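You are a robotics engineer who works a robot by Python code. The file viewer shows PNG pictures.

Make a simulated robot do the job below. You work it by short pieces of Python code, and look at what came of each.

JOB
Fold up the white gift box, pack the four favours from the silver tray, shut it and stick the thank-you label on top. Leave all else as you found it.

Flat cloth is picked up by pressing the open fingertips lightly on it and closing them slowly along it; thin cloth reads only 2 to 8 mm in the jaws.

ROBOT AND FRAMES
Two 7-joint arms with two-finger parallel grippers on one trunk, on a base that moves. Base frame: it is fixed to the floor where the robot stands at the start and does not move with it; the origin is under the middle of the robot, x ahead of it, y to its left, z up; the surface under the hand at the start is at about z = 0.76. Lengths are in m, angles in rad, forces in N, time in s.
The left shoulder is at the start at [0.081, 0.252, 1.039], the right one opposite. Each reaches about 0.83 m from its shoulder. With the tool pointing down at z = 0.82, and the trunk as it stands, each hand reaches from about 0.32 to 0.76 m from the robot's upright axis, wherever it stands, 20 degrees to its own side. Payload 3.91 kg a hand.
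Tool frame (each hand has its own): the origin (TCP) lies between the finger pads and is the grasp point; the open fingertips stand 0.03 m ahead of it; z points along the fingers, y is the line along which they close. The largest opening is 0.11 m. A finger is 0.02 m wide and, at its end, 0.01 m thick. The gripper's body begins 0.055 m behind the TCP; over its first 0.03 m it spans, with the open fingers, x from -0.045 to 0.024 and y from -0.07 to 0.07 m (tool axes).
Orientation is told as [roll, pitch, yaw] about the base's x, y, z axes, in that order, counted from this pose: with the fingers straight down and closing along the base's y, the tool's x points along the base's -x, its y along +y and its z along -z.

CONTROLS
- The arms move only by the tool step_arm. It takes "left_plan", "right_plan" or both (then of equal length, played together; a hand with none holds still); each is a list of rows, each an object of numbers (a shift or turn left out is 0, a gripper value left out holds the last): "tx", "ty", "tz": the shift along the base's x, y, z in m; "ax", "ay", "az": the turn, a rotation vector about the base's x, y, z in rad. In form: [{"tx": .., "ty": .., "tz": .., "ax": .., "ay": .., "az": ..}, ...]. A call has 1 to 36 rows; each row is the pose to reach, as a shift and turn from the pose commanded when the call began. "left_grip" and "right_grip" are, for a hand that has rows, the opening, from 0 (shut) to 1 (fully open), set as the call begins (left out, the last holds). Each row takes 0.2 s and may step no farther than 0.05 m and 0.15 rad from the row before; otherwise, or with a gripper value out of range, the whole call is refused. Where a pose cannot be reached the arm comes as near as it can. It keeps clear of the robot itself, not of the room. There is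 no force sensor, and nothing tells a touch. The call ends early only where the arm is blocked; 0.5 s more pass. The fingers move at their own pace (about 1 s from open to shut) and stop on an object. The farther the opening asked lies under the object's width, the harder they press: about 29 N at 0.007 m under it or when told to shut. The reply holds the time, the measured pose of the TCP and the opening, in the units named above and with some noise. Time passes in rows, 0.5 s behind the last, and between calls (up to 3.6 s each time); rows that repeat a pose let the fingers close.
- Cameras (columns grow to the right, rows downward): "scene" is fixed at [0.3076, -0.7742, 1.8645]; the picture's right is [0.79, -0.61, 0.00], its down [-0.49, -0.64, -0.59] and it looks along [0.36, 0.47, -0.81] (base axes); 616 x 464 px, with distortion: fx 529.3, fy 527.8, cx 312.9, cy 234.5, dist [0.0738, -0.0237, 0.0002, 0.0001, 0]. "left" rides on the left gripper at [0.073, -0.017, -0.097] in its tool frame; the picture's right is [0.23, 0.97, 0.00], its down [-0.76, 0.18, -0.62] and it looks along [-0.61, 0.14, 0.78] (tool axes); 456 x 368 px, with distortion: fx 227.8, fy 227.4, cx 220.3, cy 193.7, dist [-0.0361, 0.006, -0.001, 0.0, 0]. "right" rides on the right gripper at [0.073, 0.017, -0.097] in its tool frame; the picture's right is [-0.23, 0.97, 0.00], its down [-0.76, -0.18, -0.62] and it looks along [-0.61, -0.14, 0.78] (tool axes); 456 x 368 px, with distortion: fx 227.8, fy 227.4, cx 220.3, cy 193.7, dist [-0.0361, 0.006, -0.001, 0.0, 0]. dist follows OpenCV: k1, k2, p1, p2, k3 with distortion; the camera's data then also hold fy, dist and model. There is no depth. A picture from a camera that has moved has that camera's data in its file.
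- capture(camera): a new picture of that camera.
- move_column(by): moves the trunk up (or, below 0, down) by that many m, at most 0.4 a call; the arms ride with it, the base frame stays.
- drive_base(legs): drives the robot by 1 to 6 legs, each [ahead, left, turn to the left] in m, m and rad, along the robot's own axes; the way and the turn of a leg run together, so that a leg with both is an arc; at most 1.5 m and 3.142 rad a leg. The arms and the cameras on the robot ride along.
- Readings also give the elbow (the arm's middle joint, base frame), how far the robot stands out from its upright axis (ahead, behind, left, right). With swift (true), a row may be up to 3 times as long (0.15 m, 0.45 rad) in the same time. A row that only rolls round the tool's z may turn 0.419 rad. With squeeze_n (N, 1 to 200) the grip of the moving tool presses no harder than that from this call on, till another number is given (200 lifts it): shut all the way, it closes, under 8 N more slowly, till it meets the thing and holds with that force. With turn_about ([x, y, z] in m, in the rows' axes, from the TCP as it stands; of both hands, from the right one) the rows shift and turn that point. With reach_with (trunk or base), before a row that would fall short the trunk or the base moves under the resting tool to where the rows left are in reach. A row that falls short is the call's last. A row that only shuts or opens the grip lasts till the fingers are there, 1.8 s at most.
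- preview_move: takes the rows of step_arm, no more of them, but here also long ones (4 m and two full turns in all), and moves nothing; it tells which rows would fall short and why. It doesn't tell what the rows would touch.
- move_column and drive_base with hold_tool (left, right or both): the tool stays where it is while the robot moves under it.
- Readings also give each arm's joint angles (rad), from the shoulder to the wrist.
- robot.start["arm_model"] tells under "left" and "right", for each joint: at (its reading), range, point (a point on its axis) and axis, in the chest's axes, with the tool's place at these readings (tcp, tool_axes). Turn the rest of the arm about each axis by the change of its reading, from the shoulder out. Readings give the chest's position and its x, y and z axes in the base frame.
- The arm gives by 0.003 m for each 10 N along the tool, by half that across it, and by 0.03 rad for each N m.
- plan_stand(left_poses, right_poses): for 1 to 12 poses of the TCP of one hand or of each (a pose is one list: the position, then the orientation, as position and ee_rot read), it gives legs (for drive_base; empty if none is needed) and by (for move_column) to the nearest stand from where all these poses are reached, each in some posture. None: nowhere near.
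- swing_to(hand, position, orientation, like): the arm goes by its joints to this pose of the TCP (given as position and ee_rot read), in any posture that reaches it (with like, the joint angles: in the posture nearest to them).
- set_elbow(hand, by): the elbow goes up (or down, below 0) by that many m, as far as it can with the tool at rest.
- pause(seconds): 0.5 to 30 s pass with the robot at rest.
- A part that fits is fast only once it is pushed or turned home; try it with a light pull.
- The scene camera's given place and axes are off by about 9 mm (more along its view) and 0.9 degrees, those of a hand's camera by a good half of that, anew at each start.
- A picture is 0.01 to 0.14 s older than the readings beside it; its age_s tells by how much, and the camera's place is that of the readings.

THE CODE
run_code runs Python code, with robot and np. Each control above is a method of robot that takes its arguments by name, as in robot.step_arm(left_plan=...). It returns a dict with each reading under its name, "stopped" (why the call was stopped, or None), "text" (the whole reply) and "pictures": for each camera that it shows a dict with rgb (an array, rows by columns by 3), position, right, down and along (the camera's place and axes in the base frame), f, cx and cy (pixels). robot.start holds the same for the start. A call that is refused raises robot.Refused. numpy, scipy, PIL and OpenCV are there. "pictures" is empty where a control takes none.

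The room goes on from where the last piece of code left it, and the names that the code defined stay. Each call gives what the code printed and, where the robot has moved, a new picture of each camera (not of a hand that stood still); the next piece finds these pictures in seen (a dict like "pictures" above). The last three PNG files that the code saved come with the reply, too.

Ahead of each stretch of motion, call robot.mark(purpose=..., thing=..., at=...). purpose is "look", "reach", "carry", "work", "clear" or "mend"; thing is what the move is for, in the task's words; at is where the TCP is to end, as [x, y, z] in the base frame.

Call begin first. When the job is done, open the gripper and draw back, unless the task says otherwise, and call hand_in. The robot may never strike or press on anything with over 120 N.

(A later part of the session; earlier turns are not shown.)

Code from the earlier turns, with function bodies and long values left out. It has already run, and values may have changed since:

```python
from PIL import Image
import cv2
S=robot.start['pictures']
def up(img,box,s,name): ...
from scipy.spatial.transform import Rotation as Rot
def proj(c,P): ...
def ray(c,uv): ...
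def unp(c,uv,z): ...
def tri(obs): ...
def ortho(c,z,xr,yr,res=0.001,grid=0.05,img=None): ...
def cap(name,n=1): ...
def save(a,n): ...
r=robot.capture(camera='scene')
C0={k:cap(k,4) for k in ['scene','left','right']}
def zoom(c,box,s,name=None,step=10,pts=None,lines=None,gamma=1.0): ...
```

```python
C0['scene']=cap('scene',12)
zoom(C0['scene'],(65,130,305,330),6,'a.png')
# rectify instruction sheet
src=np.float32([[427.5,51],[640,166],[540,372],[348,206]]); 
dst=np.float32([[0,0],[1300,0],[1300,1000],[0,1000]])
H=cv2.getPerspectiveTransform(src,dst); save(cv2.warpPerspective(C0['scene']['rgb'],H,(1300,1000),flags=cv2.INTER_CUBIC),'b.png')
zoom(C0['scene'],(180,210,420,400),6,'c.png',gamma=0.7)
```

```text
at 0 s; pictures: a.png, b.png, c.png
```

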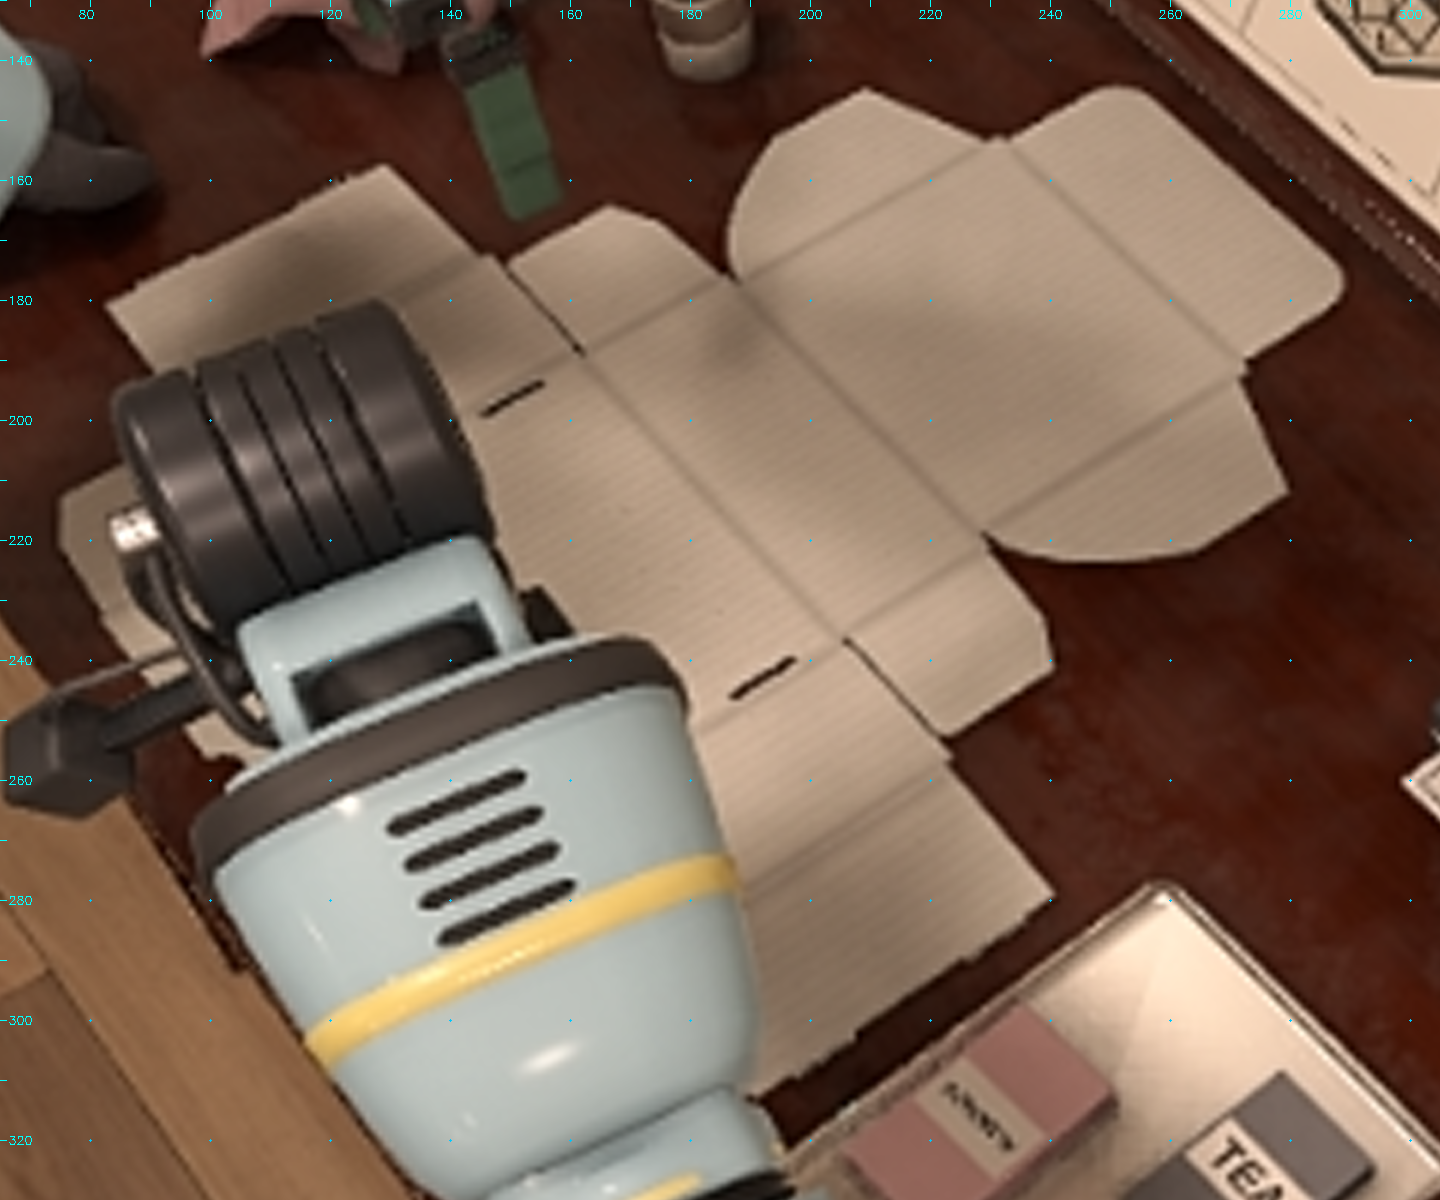

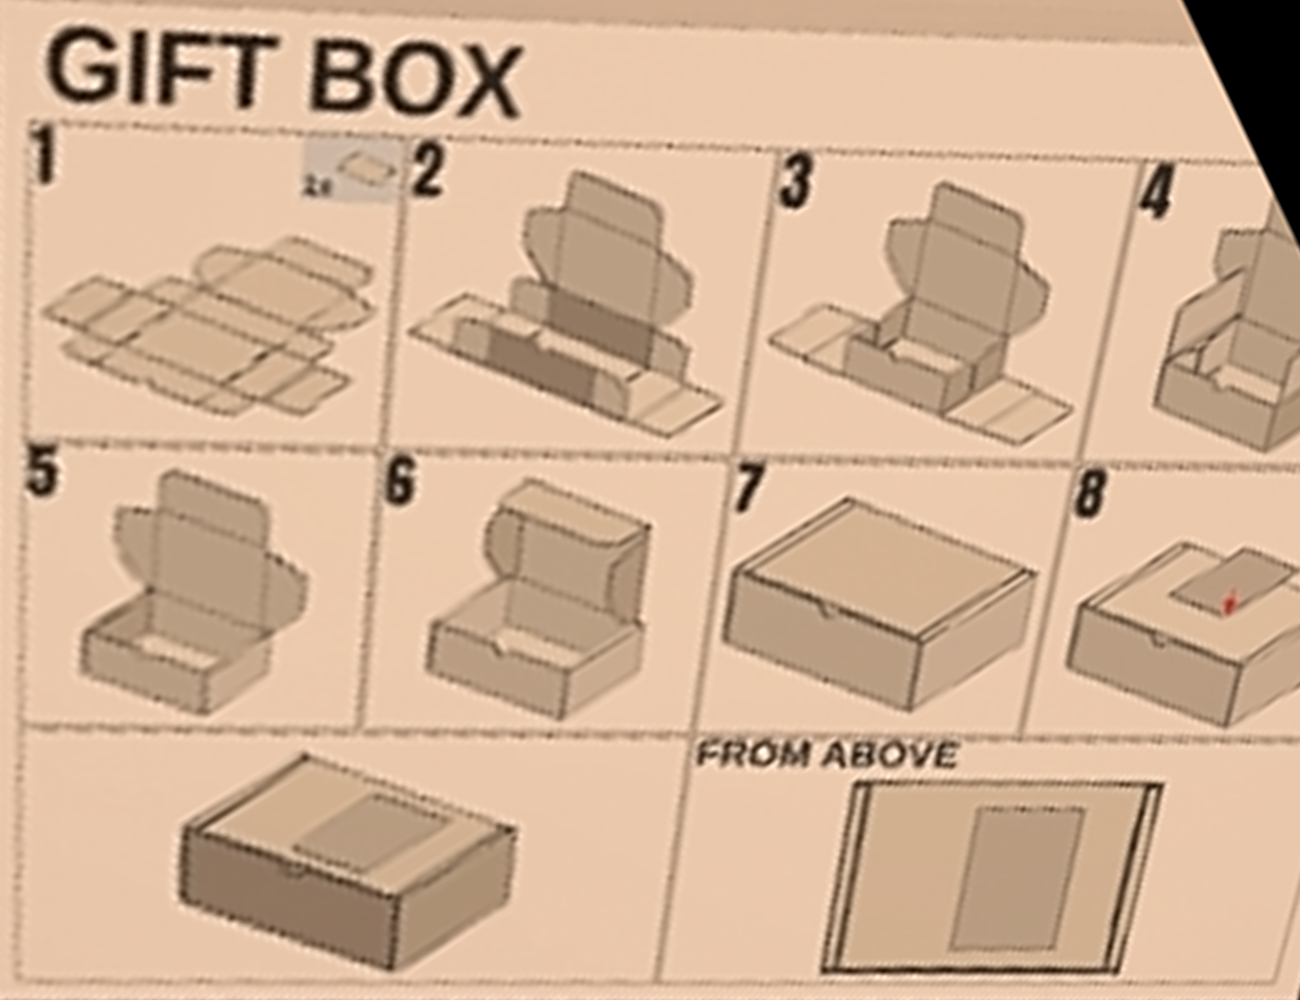

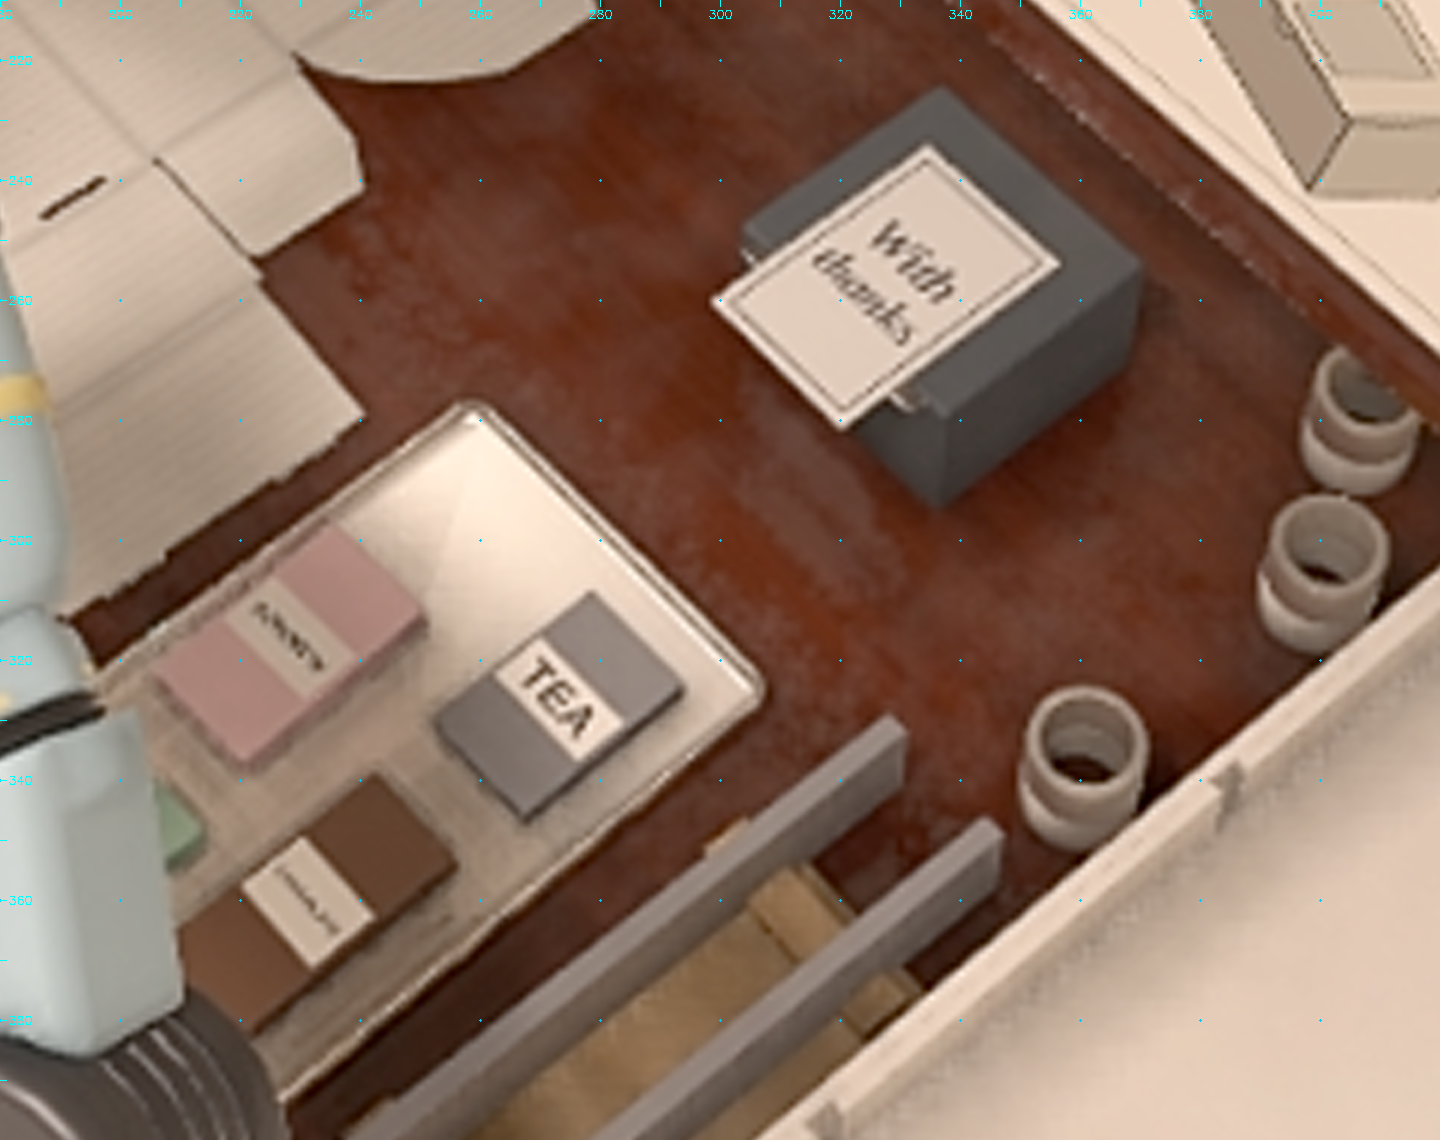

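```python
from scipy.optimize import least_squares
L={'sRb0':(131,57.3),'sRb1':(132.6,81.2),'sRf1':(128.4,14.2),'iRb':(18,74.7),'nRb':(76.2,88.2),'eRbt':(89.6,126),'cRb':(131,95.8),'dRf':(107.5,190.3),'tR':(145.5,206.3),
'sLf0':(288.8,14.5),'sLf1':(281.4,42.6),'sLb0':(271,81),'sLb1':(265.4,102.4),'iLf':(410.5,27.8),'iLb':(357.5,127.6),'nLf':(357.3,7.8),'nLb':(311.2,123.8),'cLb':(263.8,116.3),'eLbt':(293.6,153.7),'eLbc':(278.5,158.4),'dLm':(273.7,189.6),'dLf':(266.6,208.6),'tL':(230,215.7)}
Sx={'sLb0':(145.3,199.2),'sLb1':(155.7,193.7),'sRb0':(186.8,246.2),'sRb1':(197.3,239.8),'iLf':(82.7,180.8),'iLb':(129.2,157.3),'cLb':(162.3,188.9),'cRb':(205.7,236.4),'eLbt':(166.5,164.2),'eLbc':(174,166.6),'dLf':(209.3,144.5),'dLm':(195,151.8),'dRf':(279.8,212),'dRm':(264,222),'eRbt':(240.6,241.3),'iRb':(240.8,279),'nRb':(223.5,255),'nLb':(147,172.3),'tR':(272.3,190),'tL':(232.5,153)}
Rr={'sRf0':(363.4,84.7),'sRf1':(362,103.4),'sRb0':(360,129.8),'sRb1':(358.8,144.4),'iRf':(261,104.8),'iRb':(273.5,172.3),'nRf':(309.8,85.8),'eRft':(314,43.2),'eRfc':(331.3,28),'cRf':(361.7,71),'dRf':(325,226.8),'dRm':(325,211.5)}
OBS={'left':L,'scene':Sx,'right':Rr}
def corr(c,e):
    # e: shift (right,down,along) and turn in camera axes
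    A=np.stack([c['right'],c['down'],c['along']],1)
    d=dict(c); d['position']=c['position']+A@e[:3]; B=A@Rot.from_rotvec(e[3:]).as_matrix()
    d['right'],d['down'],d['along']=B.T; return d
names=[n for n in set(L)|set(Sx)|set(Rr) if sum(n in o for o in OBS.values())>=2]; names.sort()
P0=np.array([tri([(C0[k],OBS[k][n]) for k in OBS if n in OBS[k]])[0] for n in names])
sig={'scene':[.005,.005,.008,.009,.009,.009],'left':[.003]*3+[.005]*3,'right':[.003]*3+[.005]*3}
def res(x):
    E=x[:18].reshape(3,6); P=x[18:].reshape(-1,3); r=[]
    for i,k in enumerate(OBS):
        c=corr(C0[k],E[i]); r+=list(E[i]/sig[k])
        for j,n in enumerate(names):
            if n in OBS[k]: r+=list((proj(c,P[j])-OBS[k][n])/0.35)
    zs=[P[j,2] for j,n in enumerate(names) if n[0] in 'sc']; r+=list((np.array(zs)-np.mean(zs))/0.0003)
    return np.array(r)
s=least_squares(res,np.r_[np.zeros(18),P0.ravel()]); print(s.cost); print(np.round(s.x[:18].reshape(3,6),4))
for n,p,q in zip(names,s.x[18:].reshape(-1,3),P0): print(n,np.round(p,4),np.round(q,4))
```

```text
10.595965606056089
[[-0.0012 -0.0016 -0.0001  0.0002 -0.002   0.0088]
 [ 0.0024 -0.0014 -0.0022 -0.0015  0.0006 -0.0112]
 [ 0.0018  0.     -0.0004 -0.0018  0.0048 -0.001 ]]
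cLb [0.5615 0.2286 0.7673] [0.5614 0.2285 0.7737]
cRb [0.5748 0.0194 0.7673] [0.5748 0.0216 0.772 ]
dLf [0.7522 0.3024 0.7662] [0.7541 0.3063 0.7659]
dLm [0.7027 0.3006 0.7639] [0.7042 0.3037 0.7654]
dRf [ 0.7713 -0.0297  0.7698] [ 0.7725 -0.0295  0.7691]
dRm [ 0.7194 -0.0318  0.7675] [ 0.7149 -0.0355  0.7727]
eLbc [0.6263 0.2785 0.7726] [0.626  0.2792 0.7771]
eLbt [0.6149 0.3047 0.766 ] [0.6145 0.3047 0.7715]
eRbt [ 0.6375 -0.0482  0.7694] [ 0.6372 -0.0456  0.7733]
iLb [0.544  0.3903 0.7664] [0.5416 0.381  0.7819]
iLf [0.4037 0.3795 0.7682] [0.4054 0.3636 0.7922]
iRb [ 0.5777 -0.1433  0.7693] [ 0.5774 -0.1432  0.7713]
nLb [0.5575 0.3125 0.7619] [0.5564 0.309  0.7725]
nRb [ 0.5794 -0.0601  0.7713] [ 0.5796 -0.0573  0.7759]
sLb0 [0.5087 0.2217 0.7673] [0.5083 0.2199 0.7776]
sLb1 [0.5399 0.2238 0.7673] [0.5395 0.2232 0.7747]
sRb0 [0.5216 0.0201 0.7674] [0.5219 0.0203 0.7691]
sRb1 [0.5527 0.0222 0.7673] [0.553  0.0225 0.7683]
sRf1 [0.4726 0.017  0.7673] [0.4747 0.0155 0.7619]
tL [0.786  0.2289 0.7706] [0.7875 0.2321 0.7709]
tR [0.7993 0.0464 0.769 ] [0.7996 0.0491 0.7707]
at 0 s; pictures: none, as the robot has not moved
```

```python
r=robot.capture(camera='left'); print({k:v for k,v in r.items() if k!='pictures'})
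print(np.array([robot.capture(camera='left')['pictures']['left']['position'] for i in range(5)]))
print([m for m in dir(robot) if not m.startswith('_')])
R0=np.diag([-1.,1,-1])
def Rrpy(r,p,y): return Rot.from_euler('xyz',[r,p,y]).as_matrix()@R0
def rpy(R): return Rot.from_matrix(R@R0.T).as_euler('xyz')
AM=robot.start['arm_model']
ST=dict(robot.start)
def chest(st=None):
    st=st or ST; return np.array(st['chest position']),np.array(st['chest axes']).T
def fk(h,q,ch=None):
    m=AM[h]; R=np.eye(3); t=np.zeros(3); pts=[]; axs=[]
    for i in range(7):
        p=np.array(m['point'][i]); a=np.array(m['axis'][i]); a=a/np.linalg.norm(a)
        pts.append(R@p+t); axs.append(R@a)
        Ri=Rot.from_rotvec(a*(q[i]-m['at'][i])).as_matrix()
        t=t+R@(p-Ri@p); R=R@Ri
    cp,cR=ch or chest()
    return cp+cR@(R@np.array(m['tcp'])+t), cR@R@np.array(m['tool_axes']).T, cp+np.array(pts)@cR.T, np.array(axs)@cR.T
for h in ['left','right']:
    p,R,pts,_=fk(h,ST[h+'_joint angles']); print(p,rpy(R)); print(np.round(pts,3))
print(robot.preview_move(right_plan=[dict(tx=0.02,ty=0.26,tz=-0.2,az=1.57)])['text'])
print(robot.preview_move(right_plan=[dict(tx=0.02,ty=0.26,tz=-0.2,az=-1.57)])['text'])
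```

```text
{'stopped': None, 'text': 'taken', 'taken': ''}
[[0.4507 0.1318 1.1325]
 [0.4507 0.1318 1.1325]
 [0.4507 0.1318 1.1325]
 [0.4507 0.1318 1.1325]
 [0.4507 0.1318 1.1325]]
['Refused', 'start']
[0.52275506 0.14784895 1.03457034] [-3.97385558e-04 -1.52666282e-05 -6.64535241e-04]
[[0.081 0.182 1.038]
 [0.081 0.252 1.038]
 [0.165 0.302 1.058]
 [0.373 0.394 1.113]
 [0.439 0.325 1.153]
 [0.523 0.148 1.225]
 [0.523 0.148 1.17 ]]
[ 0.37586667 -0.21276476  1.06279116] [-0.00030085  0.00077863  0.00058675]
[[ 0.081 -0.182  1.038]
 [ 0.081 -0.252  1.038]
 [ 0.146 -0.326  1.054]
 [ 0.316 -0.479  1.109]
 [ 0.352 -0.4    1.164]
 [ 0.376 -0.213  1.253]
 [ 0.376 -0.213  1.198]]
every row is in reach
every row is in reach
at 0 s; pictures: scene
```

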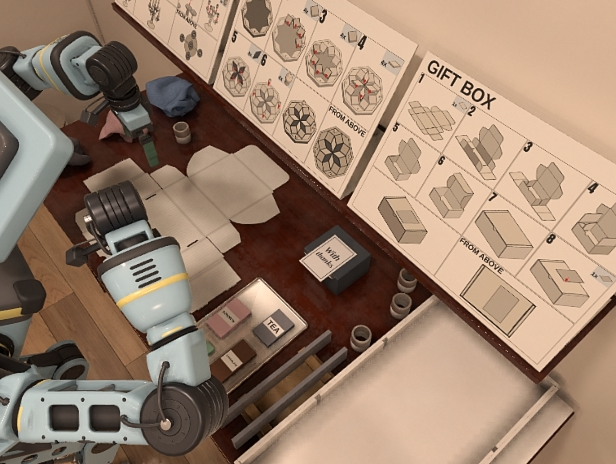

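```python
ERR={k:s.x[:18].reshape(3,6)[i].copy() for i,k in enumerate(OBS)}
cl=corr(C0['left'],ERR['left']); cr=corr(C0['right'],ERR['right']); cs=corr(C0['scene'],ERR['scene'])
Z=0.7673
L2=dict(L); L2.update(hingeR=(128.8,94),hingeL=(267,114.5),lidR=(142.8,205.8),lidL=(233,215.5),dRroot=(142.7,203.2),dLroot=(233.6,213.4),cLl=(247.5,157),cRl=(138.8,142.4),tuckR=(157,230.2),tuckL=(219,236),nRbi=(75.8,85),nLbi=(311.9,121.2),nLfi=(356.4,12.2),eLbb=(304,124.5),eRbb=(84,92),tabL0=(404.5,43),tabL1=(393,64.3),tabL2=(373,103),tabL3=(365,118),ridL0=(335,54),ridL1=(339,55),ridR0=(62,40),ridR1=(66,40),wallL=(283,50),wallR=(124,40),earL=(258,135),earR=(133,120),dustL=(241,180),dustR=(141,175),back=(200,104.6),lidh=(200,149.5),tuckh=(190,210.8),dLa=(258,160.5),dLb=(266,171))
Q={n:unp(cl,uv,Z) for n,uv in L2.items()}
for n,uv in Rr.items(): Q['r_'+n]=unp(cr,uv,Z)
for n,uv in dict(front=(400,60.5),frontedge=(400,2),fcorner=(365,13.5)).items(): Q['r_'+n]=unp(cr,uv,Z)
cen=np.mean([Q['sLf0'],Q['sLb1'],Q['sRb1'],Q['r_sRf0']],0)
d=Q['sLb1']+Q['sLb0']+Q['sLf1']-Q['sRb1']-Q['sRb0']-Q['sRf1']; yaw=np.arctan2(d[1],d[0])-np.pi/2
print(cen,np.degrees(yaw))
Rb=Rot.from_euler('z',yaw).as_matrix()
for n in Q: print(n,np.round((Q[n]-cen)@Rb*1000,1)[:2])
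```

```text
[0.4907809  0.11939643 0.7673    ] 3.6909805502272266
sRb0 [  24.4 -101.2]
sRb1 [  55.8 -101.2]
sRf1 [ -24.7 -101. ]
iRb [  70.4 -269.3]
nRb [  78. -187.]
eRbt [ 136.9 -177.9]
cRb [  77.4 -105.1]
dRf [ 272.7 -168.1]
tR [305.1 -93.2]
sLf0 [-55.8 101. ]
sLf1 [-24.7 101.1]
sLb0 [ 24.4 101. ]
sLb1 [ 55.8 101.2]
iLf [-70.3 265.9]
iLb [ 70.4 266.5]
nLf [-77.1 184.6]
nLb [ 77.  185.9]
cLb [ 77.5 104.7]
eLbt [135.  176.4]
eLbc [148.6 152.3]
dLm [219.5 165.2]
dLf [272.  165.5]
tL [304.9  91. ]
hingeR [  75.2 -108.3]
hingeL [ 73.8 109. ]
lidR [304.6 -98.9]
lidL [303.3  97.5]
dRroot [297.1 -98.7]
dLroot [296.8  97.6]
cLl [154.6  95.6]
cRl [155.1 -97.9]
tuckR [377.8 -70.1]
tuckL [375.7  77.2]
nRbi [  73.3 -186.6]
nLbi [ 72.6 185.3]
nLfi [-72.8 185.7]
eLbb [ 80.1 174.4]
eRbb [  82.  -176.2]
tabL0 [-53.3 268.8]
tabL1 [-26.7 268.7]
tabL2 [ 28.6 270. ]
tabL3 [ 53.1 270.3]
ridL0 [-24.2 179.4]
ridL1 [-24.  185.5]
ridR0 [  16.4 -192.8]
ridR1 [  15.7 -187.3]
wallL [-16.7 106. ]
wallR [   4.7 -109.1]
earL [110.3 103.6]
earR [ 115.9 -104.9]
dustL [206.4  94.7]
dustR [224.2 -97.9]
back [74.9  1. ]
lidh [152.8   8.9]
tuckh [303.6   2.3]
dLa [158.7 116.3]
dLb [178.6 137.3]
r_sRf0 [ -55.8 -101. ]
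r_sRf1 [ -24.7 -101. ]
r_sRb0 [  24.6 -100.9]
r_sRb1 [  55.2 -100.9]
r_iRf [ -70.7 -267.4]
r_iRb [  71.5 -267.6]
r_nRf [ -78.3 -185.7]
r_eRft [-136.8 -176. ]
r_eRfc [-149.  -151.1]
r_cRf [ -78.  -105.2]
r_dRf [ 273.4 -166.3]
r_dRm [ 218.2 -165.9]
r_front [-77.3 -48.3]
r_frontedge [-153.7  -60.1]
r_fcorner [-153.4 -105.6]
at 0 s; pictures: none, as the robot has not moved
```

```python
lib=r'''
import numpy as np
from scipy.spatial.transform import Rotation as Rot, Slerp
D=np.radians
def rv(v): return Rot.from_rotvec(v).as_matrix()
def T(R=np.eye(3),t=(0,0,0)):
    M=np.eye(4); M[:3,:3]=R; M[:3,3]=t; return M
def hinge(p,a,ang):
    R=rv(np.array(a,float)*D(ang)); p=np.array(p,float); return T(R,p-R@p)
ANG0=dict(F=0,B=0,lid=0,tuck=0,eFL=0,eFR=0,eBL=0,eBR=0,dL=0,dR=0,oL=0,oR=0,rL=0,rR=0,iL=0,iR=0)
def panels(A):
    # mid-plane polygons (mm) in the box frame, z=0 at the mid-plane of the base
    a=dict(ANG0); a.update(A); P={}
    I=np.eye(4); P['base']=(I,[(-76,-108),(76,-108),(76,108),(-76,108)])
    MF=hinge((-76,0,0),(0,1,0),a['F']); MB=hinge((76,0,0),(0,-1,0),a['B'])
    P['F']=(MF,[(-76,-105),(-153.5,-105),(-153.5,105),(-76,105)])
    P['B']=(MB,[(76,-105),(153.5,-105),(153.5,105),(76,105)])
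    ML=MB@hinge((153.5,0,0),(0,-1,0),a['lid']); P['lid']=(ML,[(153.5,-97),(304,-97),(304,97),(153.5,97)])
    P['tuck']=(ML@hinge((304,0,0),(0,-1,0),a['tuck']),[(304,-92),(360,-92),(372,-87),(377,-75),(377,75),(372,87),(360,92),(304,92)])
    for n,s in (('L',1),('R',-1)):
        ear=[(78.5,104.5),(80,176),(136,176.5),(149,152),(152,104.5)]
        P['eB'+n]=(MB@hinge((0,s*104.5,0),(s,0,0),a['eB'+n]),[(u,s*v) for u,v in ear])
        P['eF'+n]=(MF@hinge((0,s*104.5,0),(s,0,0),a['eF'+n]),[(-u,s*v) for u,v in ear])
        P['d'+n]=(ML@hinge((0,s*96.5,0),(s,0,0),a['d'+n]),[(u,s*v) for u,v in [(155,96.5),(159,116),(167,128),(179,139),(219,165.5),(272.5,166),(297,96.5)]])
        Mo=hinge((0,s*108,0),(s,0,0),a['o'+n]); P['o'+n]=(Mo,[(-77.5,s*108),(-77.5,s*185.5),(77.5,s*185.5),(77.5,s*108)])
        Mr=Mo@hinge((0,s*185.5,0),(s,0,0),a['r'+n]); P['r'+n]=(Mr,[(-73,s*185.5),(-73,s*192),(73,s*192),(73,s*185.5)])
        Mi=Mr@hinge((0,s*192,0),(s,0,0),a['i'+n]); P['i'+n]=(Mi,[(-73,s*192),(-70.5,s*267),(70.5,s*267),(73,s*192)])
    return P
def boxR(): return rv([0,0,BOX['yaw']])
def b2w(p): return BOX['c']+(np.asarray(p,float)*0.001*BOX['s'])@boxR().T
def w2b(p): return (np.asarray(p,float)-BOX['c'])@boxR()*1000/BOX['s']
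def bpt(A,name,uv,z=0):
    M=panels(A)[name][0]; return b2w((M@np.array([uv[0],uv[1],z,1.]))[:3])
def polys(A,z=0):
    out={}
    for n,(M,pl) in panels(A).items():
        p=np.array([[u,v,z,1.] for u,v in pl+pl[:1]])@M.T; out[n]=b2w(p[:,:3])
    return out
def handboxes(h,w):
    cy=-0.017 if h=='left' else 0.017
    return {'f+':((-.01,w/2,.005),(.01,w/2+.010,.03)),'f-':((-.01,-w/2-.010,.005),(.01,-w/2,.03)),
     'g+':((-.01,w/2,-.055),(.01,w/2+.018,.005)),'g-':((-.01,-w/2-.018,-.055),(.01,-w/2,.005)),
     'body':((-.045,-.07,-.085),(.024,.07,-.055)),'body2':((-.045,-.05,-.15),(.035,.05,-.085)),
     'cam':((.06,cy-.02,-.13),(.105,cy+.02,-.088)),'stalk':((.03,cy-.01,-.125),(.07,cy+.01,-.1))}
def boxlines(p,R,lo,hi):
    c=np.array([[x,y,z] for x in (lo[0],hi[0]) for y in (lo[1],hi[1]) for z in (lo[2],hi[2])])@R.T+p
    return [c[[0,1,3,2,0]],c[[4,5,7,6,4]]]+[c[[i,i+4]] for i in range(4)]
def handlines(h,p,R,w):
    out=[]
    for lo,hi in handboxes(h,w).values(): out+=boxlines(p,R,lo,hi)
    return out
def ik(h,p,R,q0,it=60,ch=None):
    q=np.array(q0,float); rg=np.array(AM[h]['range'])
    for i in range(it):
        pp,RR,pts,ax=fk(h,q,ch); e=np.r_[p-pp,0.3*Rot.from_matrix(R@RR.T).as_rotvec()]
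        if np.linalg.norm(e)<1e-4: break
        J=np.vstack([np.cross(ax,pp-pts).T,0.3*ax.T]); W=np.ones(7)
        for k in range(3):
            Jw=J*W; dq=W*(Jw.T@np.linalg.solve(Jw@Jw.T+1e-4*np.eye(6),e))
            bad=((q+dq<rg[:,0])|(q+dq>rg[:,1]))&(W>0.5)
            if not bad.any(): break
            W[bad]=0.02
        dq*=min(1,0.3/np.abs(dq).max()); q=np.clip(q+dq,rg[:,0],rg[:,1])
    return q,np.linalg.norm(e)
def seg(a,b,n=None,dp=0.04,dr=0.13,ease=False):
    (p0,Ra),(p1,Rb_)=a,b; w=Rot.from_matrix(Rb_@Ra.T).as_rotvec()
    if n is None: n=max(1,int(np.ceil(max(np.linalg.norm(p1-p0)/dp,np.linalg.norm(w)/dr))))
    return [(p0+(p1-p0)*t,rv(w*t)@Ra) for t in np.arange(1,n+1)/n]
def flow(poses,dp=0.042,dr=0.135,n=None,smooth=0.25):
    # one smooth path through/near the poses (first = start), rows evenly spaced, slow at both ends
    dense=[poses[0]]
    for a,b in zip(poses[:-1],poses[1:]): dense+=seg(a,b,dp=dp/12,dr=dr/12)
    P=np.array([d[0] for d in dense]); Qs=Rot.from_matrix(np.array([d[1] for d in dense])).as_quat()
    for i in range(1,len(Qs)):
        if Qs[i]@Qs[i-1]<0: Qs[i]*=-1
    X=np.hstack([P,Qs]); k=int(min(24*smooth*2,len(X)//3))
    if k>0 and len(poses)>2:
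        Xp=np.vstack([2*X[0]-X[k:0:-1],X,2*X[-1]-X[-2:-k-2:-1]]); w=np.hanning(2*k+3)[1:-1]; w/=w.sum()
        X=np.stack([np.convolve(Xp[:,j],w,'valid') for j in range(7)],1)
    N=len(X)-1
    if n is None: n=max(2,int(np.ceil(N/12+1.2)))
    v=np.ones(n)
    if n>=3: v[0]=0.55; v[-1]=0.35
    if n>=5: v[-2]=0.8
    s=np.cumsum(v)/v.sum()*N
    Y=np.stack([np.interp(s,np.arange(N+1),X[:,j]) for j in range(7)],1)
    return [(y[:3],Rot.from_quat(y[3:]).as_matrix()) for y in Y]
def rows(h,path):
    p0,Ra=CMD[h]; out=[]
    for p,R in path:
        d=p-p0; w=Rot.from_matrix(R@Ra.T).as_rotvec()
        out.append(dict(tx=float(d[0]),ty=float(d[1]),tz=float(d[2]),ax=float(w[0]),ay=float(w[1]),az=float(w[2])))
    return out
def meas(h): return np.array(ST[h+'_position']),Rrpy(*ST[h+'_ee_rot'])
def report(r,hs=('left','right')):
    for k,v in r.items():
        if k not in('pictures',): ST[k]=v
    if r.get('stopped'): print('STOPPED:',r['stopped'])
    for h in hs:
        p,R=meas(h); pf=fk(h,ST[h+'_joint angles'])[0]
        print(h,'t',ST['t'],'pos',p,'err mm',np.round((p-CMD[h][0])*1000,1),'rot err deg',np.round(np.degrees(Rot.from_matrix(R@CMD[h][1].T).as_rotvec()),1),'w',ST[h+'_gripper_width'],'q',ST[h+'_joint angles'])
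def go(left=None,right=None,lg=None,rg=None,**kw):
    n=max(len(left or []),len(right or [])); a={}
    for h,path,g in (('left',left,lg),('right',right,rg)):
        if path:
            path=list(path)+[path[-1]]*(n-len(path)); a[h+'_plan']=rows(h,path)
            if g is not None: a[h+'_grip']=float(g)
    r=robot.step_arm(**a,**kw)
    for h,path in (('left',left),('right',right)):
        if path: CMD[h]=(np.array(path[-1][0]),np.array(path[-1][1]))
    report(r); LOG.append(r)
    extra=[l for l in r['text'].split('\n') if not any(l.startswith(k) for k in ('t:','left_','right_','trunk','robot x','stands','chest'))]
    if extra: print(extra)
    if r.get('stopped'): raise RuntimeError('stopped: '+str(r['stopped']))
    return r
def prev(left=None,right=None):
    n=max(len(left or []),len(right or [])); a={}
    for h,path in (('left',left),('right',right)):
        if path: a[h+'_plan']=rows(h,list(path)+[path[-1]]*(n-len(path)))
    print(robot.preview_move(**a)['text'])
def track(h,path,q=None,show=True):
    q=np.array(ST[h+'_joint angles'] if q is None else q); out=[]; worst=0
    for p,R in path:
        q,e=ik(h,p,R,q); out.append(q); worst=max(worst,e)
    if show: print(h,'ik worst',round(worst,4),'q',np.round(q,2),'elbow',np.round(fk(h,q)[2][3],3))
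    return out
def BR(yaw=0,pitch=0,roll=0):
    # tool axes: turn by yaw about z, then lean about the box's v (pitch) and u (roll) axes; degrees
    return boxR()@rv([D(roll),0,0])@rv([0,D(pitch),0])@rv([0,0,D(yaw)])@R0
def at(pt_tool,target,R): return (np.asarray(target)-R@np.asarray(pt_tool,float),R)
def polypts(pl,step=0.006):
    c=pl[:-1].mean(0); out=[]
    for a,b in zip(pl[:-1],pl[1:]):
        n=int(np.linalg.norm(b-a)/step)+2; m=int(max(np.linalg.norm(a-c),np.linalg.norm(b-c))/step)+2
        e=np.linspace(a,b,n); out+=[c+(e-c)*t for t in np.linspace(0,1,m)[1:]]
    return np.vstack(out)
def clear(h,pose,w,A,skip=(),q=None,thr=0.012):
    p,R=pose; out=[]
    for n,pl in polys(A).items():
        if n in skip: continue
        W=polypts(pl); X=(W-p)@R
        for k,(lo,hi) in handboxes(h,w).items():
            d=np.linalg.norm(np.maximum(np.maximum(np.array(lo)-X,X-np.array(hi)),0),axis=1).min()
            if d<thr: out.append((n,k,round(d*1000,1)))
        d=np.linalg.norm(X-[0,0,-.19],axis=1).min()-0.068
        if d<thr: out.append((n,'wrist',round(d*1000,1)))
        if q is not None:
            pts=fk(h,q)[2]; F=np.linspace(pts[3],pts[5],12); d=np.linalg.norm(W[:,None]-F[None],axis=2).min()-0.06
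            if d<thr: out.append((n,'forearm',round(d*1000,1)))
    return out
def handpts(h,pose,w):
    p,R=pose; out=[]
    for lo,hi in handboxes(h,w).values():
        out.append(np.stack(np.meshgrid(*[np.linspace(a,b,int((b-a)/0.012)+2) for a,b in zip(lo,hi)]),-1).reshape(-1,3))
    return np.vstack(out)@R.T+p
def gap(pl,wl,pr,wr):
    from scipy.spatial import cKDTree
    a=handpts('left',pl,wl); b=handpts('right',pr,wr); wa=pl[0]-.19*pl[1][:,2]; wb=pr[0]-.19*pr[1][:,2]
    return round(1000*min(cKDTree(a).query(b)[0].min(),np.linalg.norm(a-wb,axis=1).min()-.068,np.linalg.norm(b-wa,axis=1).min()-.068,np.linalg.norm(wa-wb)-.136),1)
def cc(name,n=3): return corr(cap(name,n),ERR[name])
'''
exec(lib)
LOG=[]
BOX=dict(c=np.array([0.4908,0.1194,0.7658]),yaw=D(3.69),s=1.0)
CMD={'left':(np.array([0.5231,0.1477,1.0351]),R0.copy()),'right':(np.array([0.3756,-0.2128,1.0631]),R0.copy())}
hl=handlines('left',*CMD['left'],0.11); hr=handlines('right',*CMD['right'],0.11)
zoom(cs,(0,0,320,330),4,'a.png',lines=list(polys({},1.5).values())+hl+hr,pts=[CMD[h][0]+[0,0,.19] for h in CMD])
zoom(cl,(0,0,456,260),3,'b.png',lines=list(polys({},1.5).values())+hl[:24])
zoom(cr,(0,0,456,260),3,'c.png',lines=list(polys({},1.5).values())+hr[:24])
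```

```text
at 0 s; pictures: a.png, b.png, c.png
```

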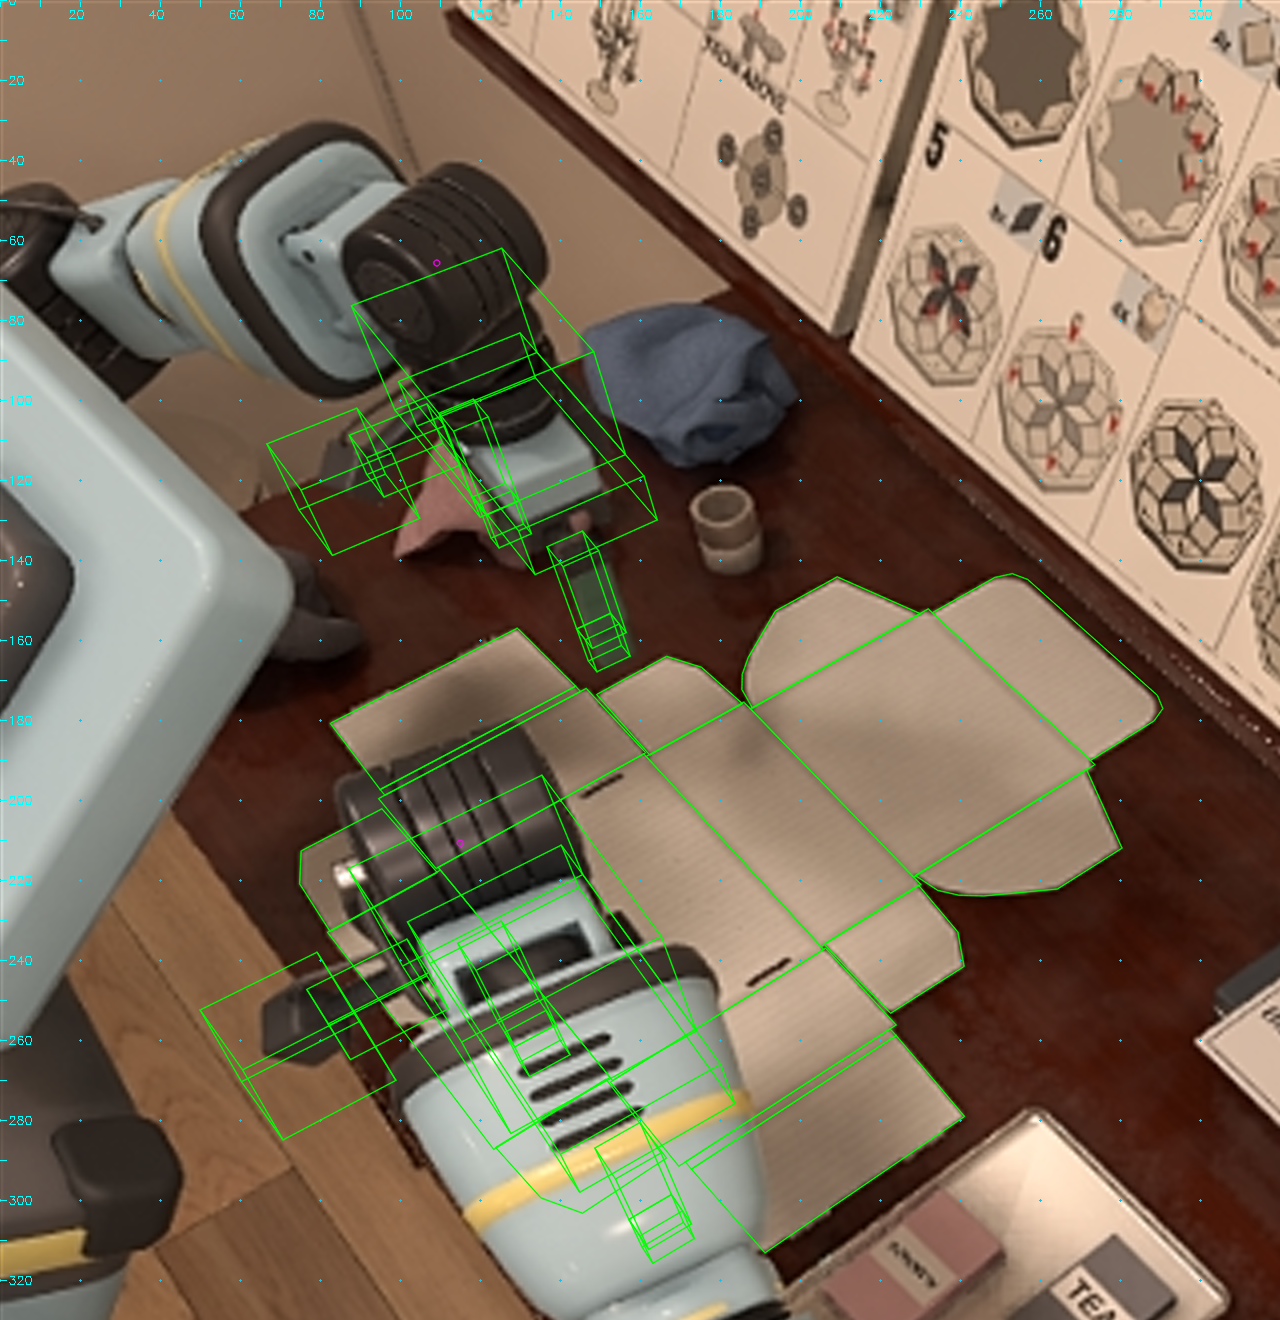

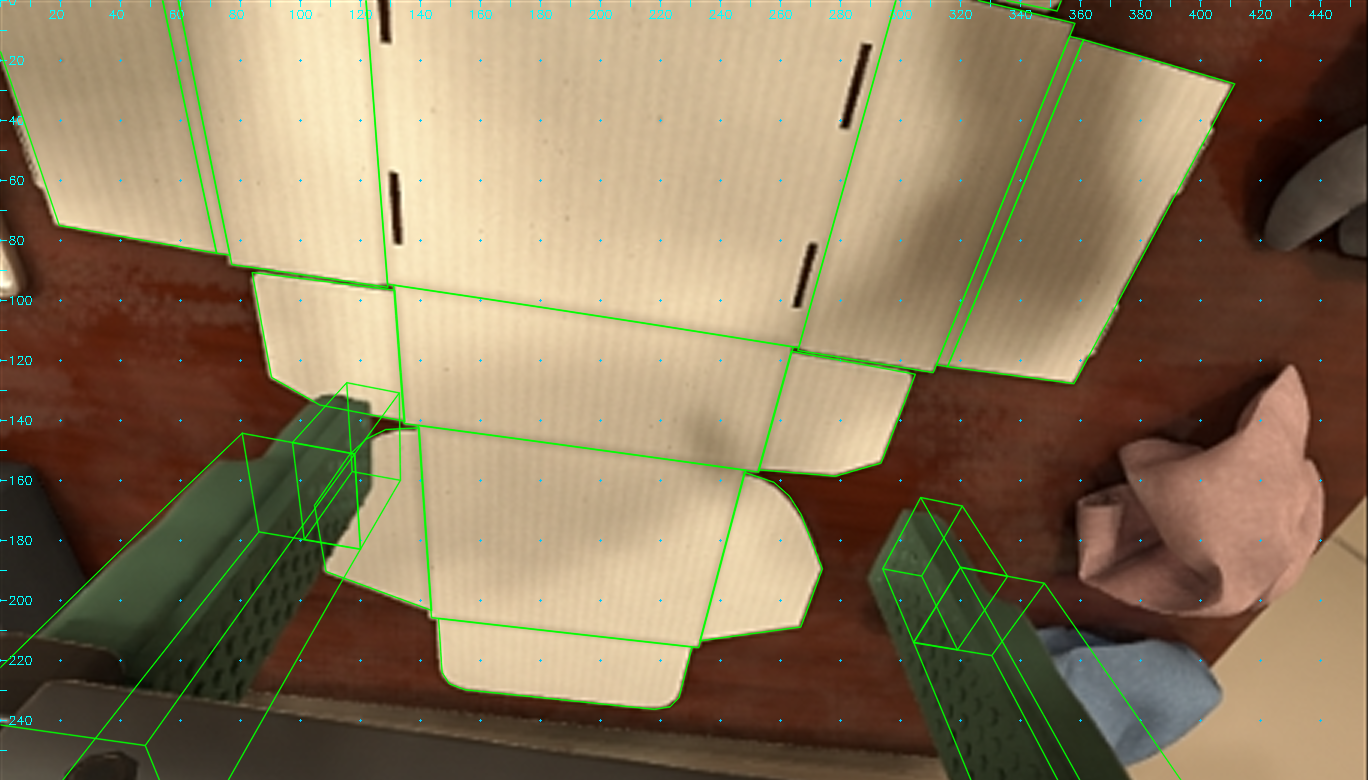

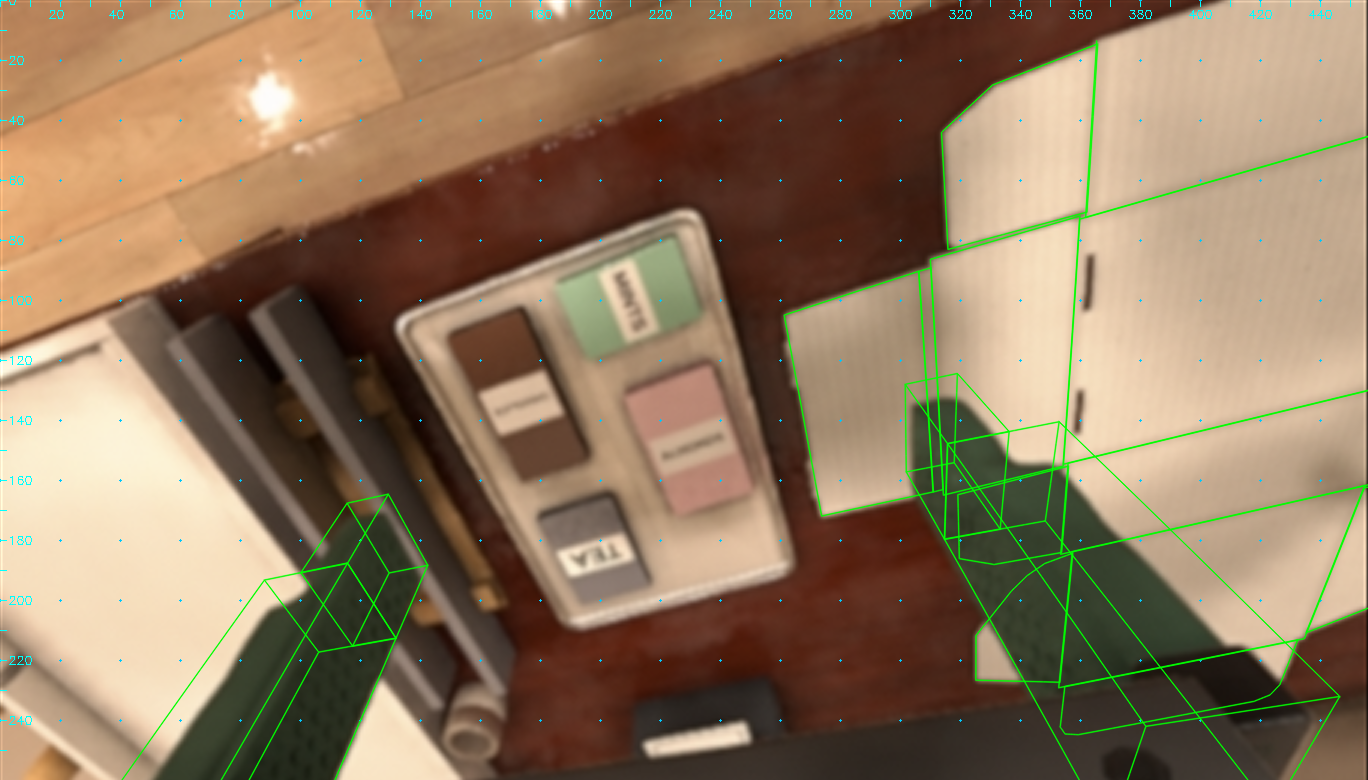

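```python
C0['right']=cap('right',8); C0['left']=cap('left',8)
a=zoom(C0['right'],(85,150,165,230),8,gamma=0.5,step=5); b=zoom(C0['right'],(285,115,365,195),8,gamma=0.6,step=5)
c=zoom(C0['left'],(65,115,145,195),8,gamma=0.6,step=5); d=zoom(C0['left'],(275,150,355,230),8,gamma=0.6,step=5)
save(np.vstack([np.hstack([a,b]),np.hstack([c,d])]),'a.png')
```

```text
at 0 s; pictures: a.png
```

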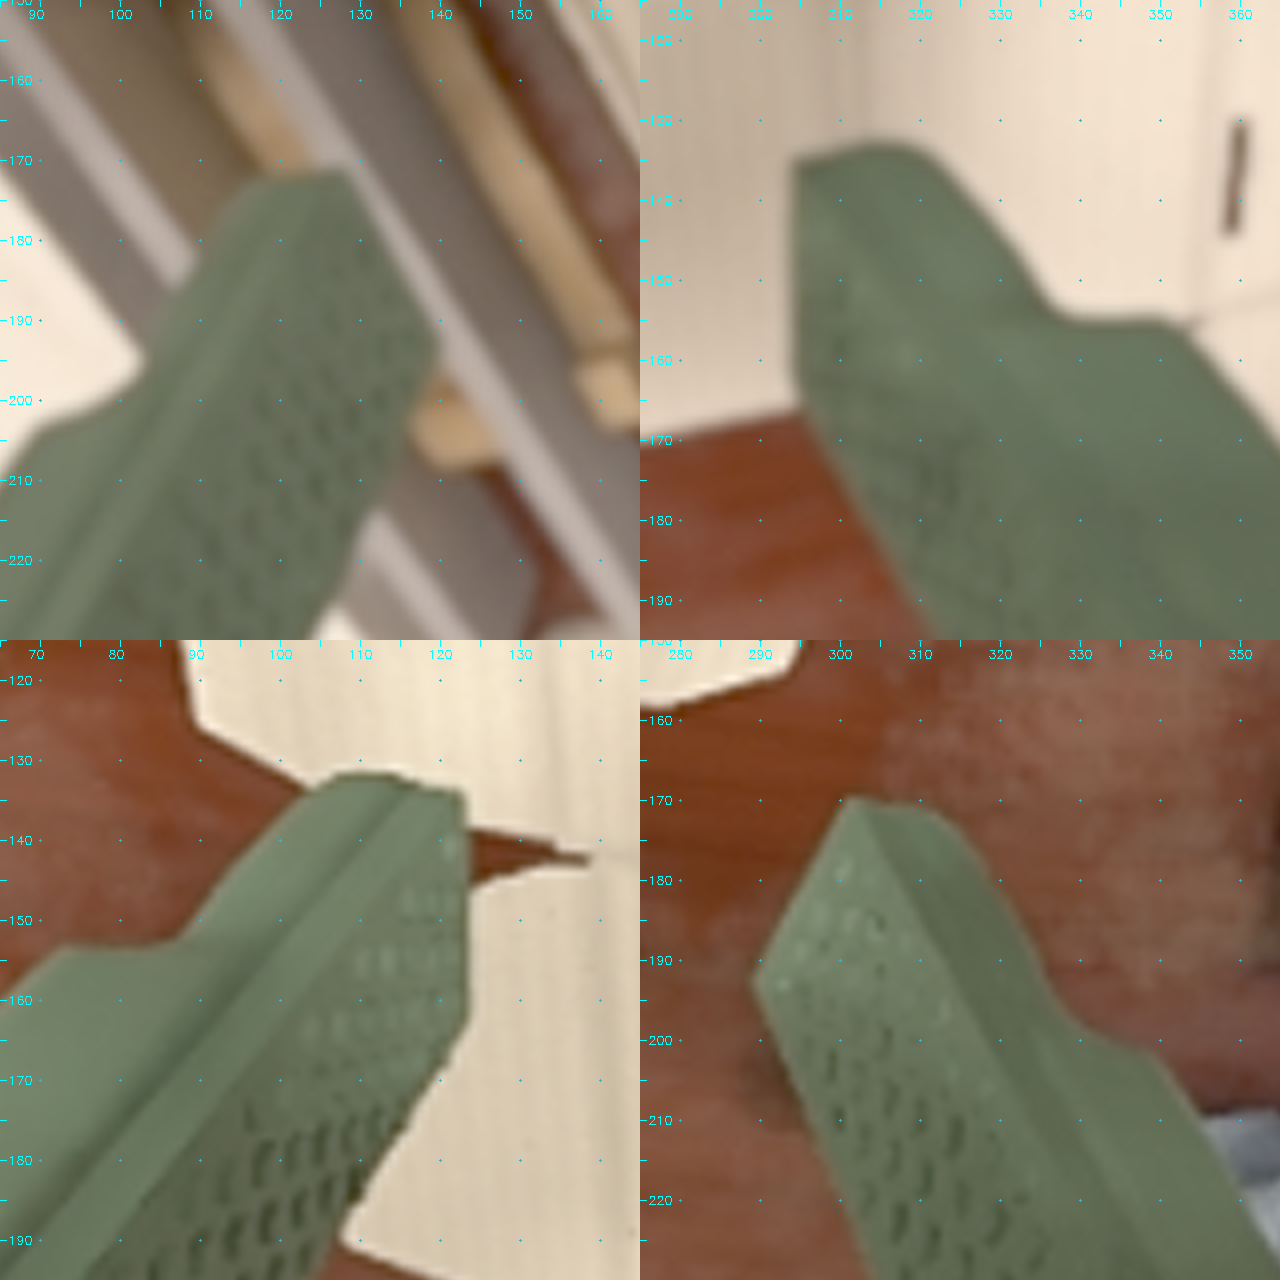

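```python
FT={'left':{(1,-1):(123,134.2),(-1,-1):(123.6,162.4),(1,1):(301.2,169.5),(-1,1):(289,192.5)},
    'right':{(1,1):(304,135),(-1,1):(304,163.7),(1,-1):(128,170.7),(-1,-1):(140,193.3)}}
MOD={'sRb0':(24.5,-101),'sRb1':(55.8,-101),'sRf0':(-55.8,-101),'sRf1':(-24.5,-101),'sLb0':(24.5,101),'sLb1':(55.8,101),'sLf0':(-55.8,101),'sLf1':(-24.5,101),
'iRb':(70.5,-267.3),'iRf':(-70.5,-267.3),'iLb':(70.5,267.3),'iLf':(-70.5,267.3),'nRb':(77.5,-185.8),'nRf':(-77.5,-185.8),'nLb':(77.5,185.8),'nLf':(-77.5,185.8),
'eRbt':(136,-176.7),'eLbt':(136,176.7),'eRft':(-136,-176.7),'eLbc':(149,152),'eRfc':(-149,-152),'cRb':(77.6,-105),'cLb':(77.6,105),'cRf':(-77.6,-105),
'dRf':(272.7,-166.5),'dLf':(272.7,166.5),'dRm':(219,-165.7),'dLm':(219,165.7),'tR':(305,-92),'tL':(305,92)}
def toolof(h,c):
    # tool pose that belongs to an uncorrected hand picture
    sg=-1 if h=='left' else 1
    A=np.stack([c['right'],c['down'],c['along']],1); R=A@CAMT[h].T
    return c['position']-R@np.array([0.073,0.017*sg,-0.097])-R@CAMO[h],R
CAMT={};CAMO={}
for h in ['left','right']:
    c=robot.start['pictures'][h]; p=np.array(robot.start[h+'_position']); R=Rrpy(*robot.start[h+'_ee_rot'])
    CAMT[h]=R.T@np.stack([c['right'],c['down'],c['along']],1); CAMO[h]=R.T@(c['position']-p)-np.array([0.073,0.017*(-1 if h=='left' else 1),-0.097]); print(np.round(CAMT[h].T,4),CAMO[h])
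VIEWS=[('left',C0['left'],L),('right',C0['right'],Rr),('scene',C0['scene'],Sx)]
def bundle(VIEWS,zprior=(0.763,0.005),extra=None):
    ks=['left','scene','right']
    def res(x):
        E=dict(zip(ks,x[:18].reshape(3,6))); cx,cy,cz,yw,sc,tz,hw=x[18:25]; r=[]
        for k in ks: r+=list(E[k]/sig[k])
        Rz=rv([0,0,yw]); dv=x[25:].reshape(-1,6)
        for i,(k,c,o) in enumerate(VIEWS):
            c=corr(corr(c,E[k]),dv[i]); r+=list(dv[i]/([.0005]*3+[.0015]*3) if k!='scene' else dv[i]/1e-5)
            P=np.array([[*MOD[n],0] for n in o])*0.001*sc@Rz.T+[cx,cy,cz]
            r+=list(((proj(c,P)-np.array(list(o.values())))/0.5).ravel())
        for h in FT:
            p,R=toolof(h,C0[h]); c=corr(C0[h],E[h])
            for (a,b),uv in FT[h].items(): r+=list((proj(c,p+R@[a*hw,b*0.055,tz])-uv)/0.6)
        r+=[(tz-0.03)/0.0012,(hw-0.01)/0.001,(cz-zprior[0])/zprior[1]]
        if extra: r+=extra(E)
        return np.array(r)
    s=least_squares(res,np.r_[np.zeros(18),0.49,0.12,0.765,0.064,1,0.03,0.01,np.zeros(6*len(VIEWS))],x_scale=0.005)
    sd=np.sqrt(np.diag(np.linalg.inv(s.jac.T@s.jac)))
    print('cost',s.cost); print(np.round(s.x[:18].reshape(3,6),4)); print(np.round(s.x[18:25],4),np.round(sd[18:25],4))
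    for k,e in zip(ks,s.x[:18].reshape(3,6)): ERR[k]=e.copy()
    BOX.update(c=np.array([s.x[18],s.x[19],s.x[20]-0.0015]),yaw=s.x[21],s=s.x[22])
bundle(VIEWS)
```

```text
[[ 2.275e-01  9.739e-01 -4.000e-04]
 [-7.601e-01  1.772e-01 -6.252e-01]
 [-6.087e-01  1.426e-01  7.804e-01]] [-2.21820948e-05  1.03046163e-03  2.61683197e-04]
[[-2.283e-01  9.736e-01  6.000e-04]
 [-7.625e-01 -1.784e-01 -6.220e-01]
 [-6.054e-01 -1.426e-01  7.831e-01]] [-0.00098164  0.00132799 -0.0001    ]
cost 32.47098048653794
[[ 0.0022 -0.0026  0.0022  0.0022  0.0043  0.0088]
 [ 0.0054  0.001  -0.012  -0.0006 -0.0009 -0.0122]
 [ 0.0009 -0.0034  0.0016 -0.0003  0.0091 -0.0028]]
[0.4895 0.1244 0.7609 0.0663 1.0097 0.029  0.0096] [0.0009 0.0008 0.0018 0.0022 0.0035 0.001  0.0002]
at 0 s; pictures: none, as the robot has not moved
```

```python
for h,sg in (('left',-1),('right',1)):
    A=np.array([[-0.228*sg,0.9737,0],[-0.7613,-0.1778*sg,-0.6236],[-0.6071,-0.1426*sg,0.7817]]).T
    U_,_,V_=np.linalg.svd(A); CAMT[h]=U_@V_; CAMO[h]=np.zeros(3)
bundle(VIEWS)
TIPZ=0.0295
RH=BR(0,0,30); print(RH[:,2])
hovR=at((0,-0.008,TIPZ),b2w((10,-25,20)),RH)
RL=BR(-90,-3,0); print(RL)
hovL=at((0,-0.055,TIPZ),b2w((-160,60,20)),RL)
pR=flow([CMD['right'],(hovR[0]+[0,-0.02,0.06],RH),hovR],n=14); pL=flow([CMD['left'],(hovL[0]+[0,0,0.05],RL),hovL],n=16)
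pR+= [pR[-1]]*2
qR=track('right',pR); qL=track('left',pL)
print([gap(a,0.11,b,0.0) for a,b in zip(pL,pR)])
prev(pL,pR); print(hovR[0],hovL[0])
```

```text
cost 32.28497609358614
[[ 0.0032 -0.0023  0.0026  0.0019  0.0044  0.009 ]
 [ 0.0049  0.0005 -0.0105 -0.0003 -0.001  -0.0122]
 [ 0.0023 -0.0031  0.0018  0.0001  0.0093 -0.0028]]
[0.4899 0.1255 0.7611 0.0663 1.009  0.029  0.0096] [0.0009 0.0008 0.0018 0.0022 0.0035 0.001  0.0002]
[-0.03313597  0.4989008  -0.8660254 ]
[[-6.62719313e-02  9.96434147e-01  5.22209008e-02]
 [ 9.97801599e-01  6.61811079e-02  3.46840489e-03]
 [-1.16209167e-17  5.23359562e-02 -9.98629535e-01]]
right ik worst 0.0 q [ 1.85  0.2  -1.37  1.55 -1.7   1.2  -1.93] elbow [ 0.399 -0.289  0.944]
left ik worst 0.0 q [ 1.94  0.85 -1.47  2.36  1.37 -1.63 -0.01] elbow [0.317 0.482 0.989]
[np.float64(218.9), np.float64(193.6), np.float64(167.4), np.float64(136.2), np.float64(109.1), np.float64(88.9), np.float64(70.5), np.float64(58.0), np.float64(60.8), np.float64(58.1), np.float64(47.8), np.float64(38.7), np.float64(36.4), np.float64(34.2), np.float64(31.7), np.float64(32.2)]
every row is in reach
[0.50214501 0.09323306 0.80928235] [0.37804895 0.17878595 0.81207265]
at 0 s; pictures: scene
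```

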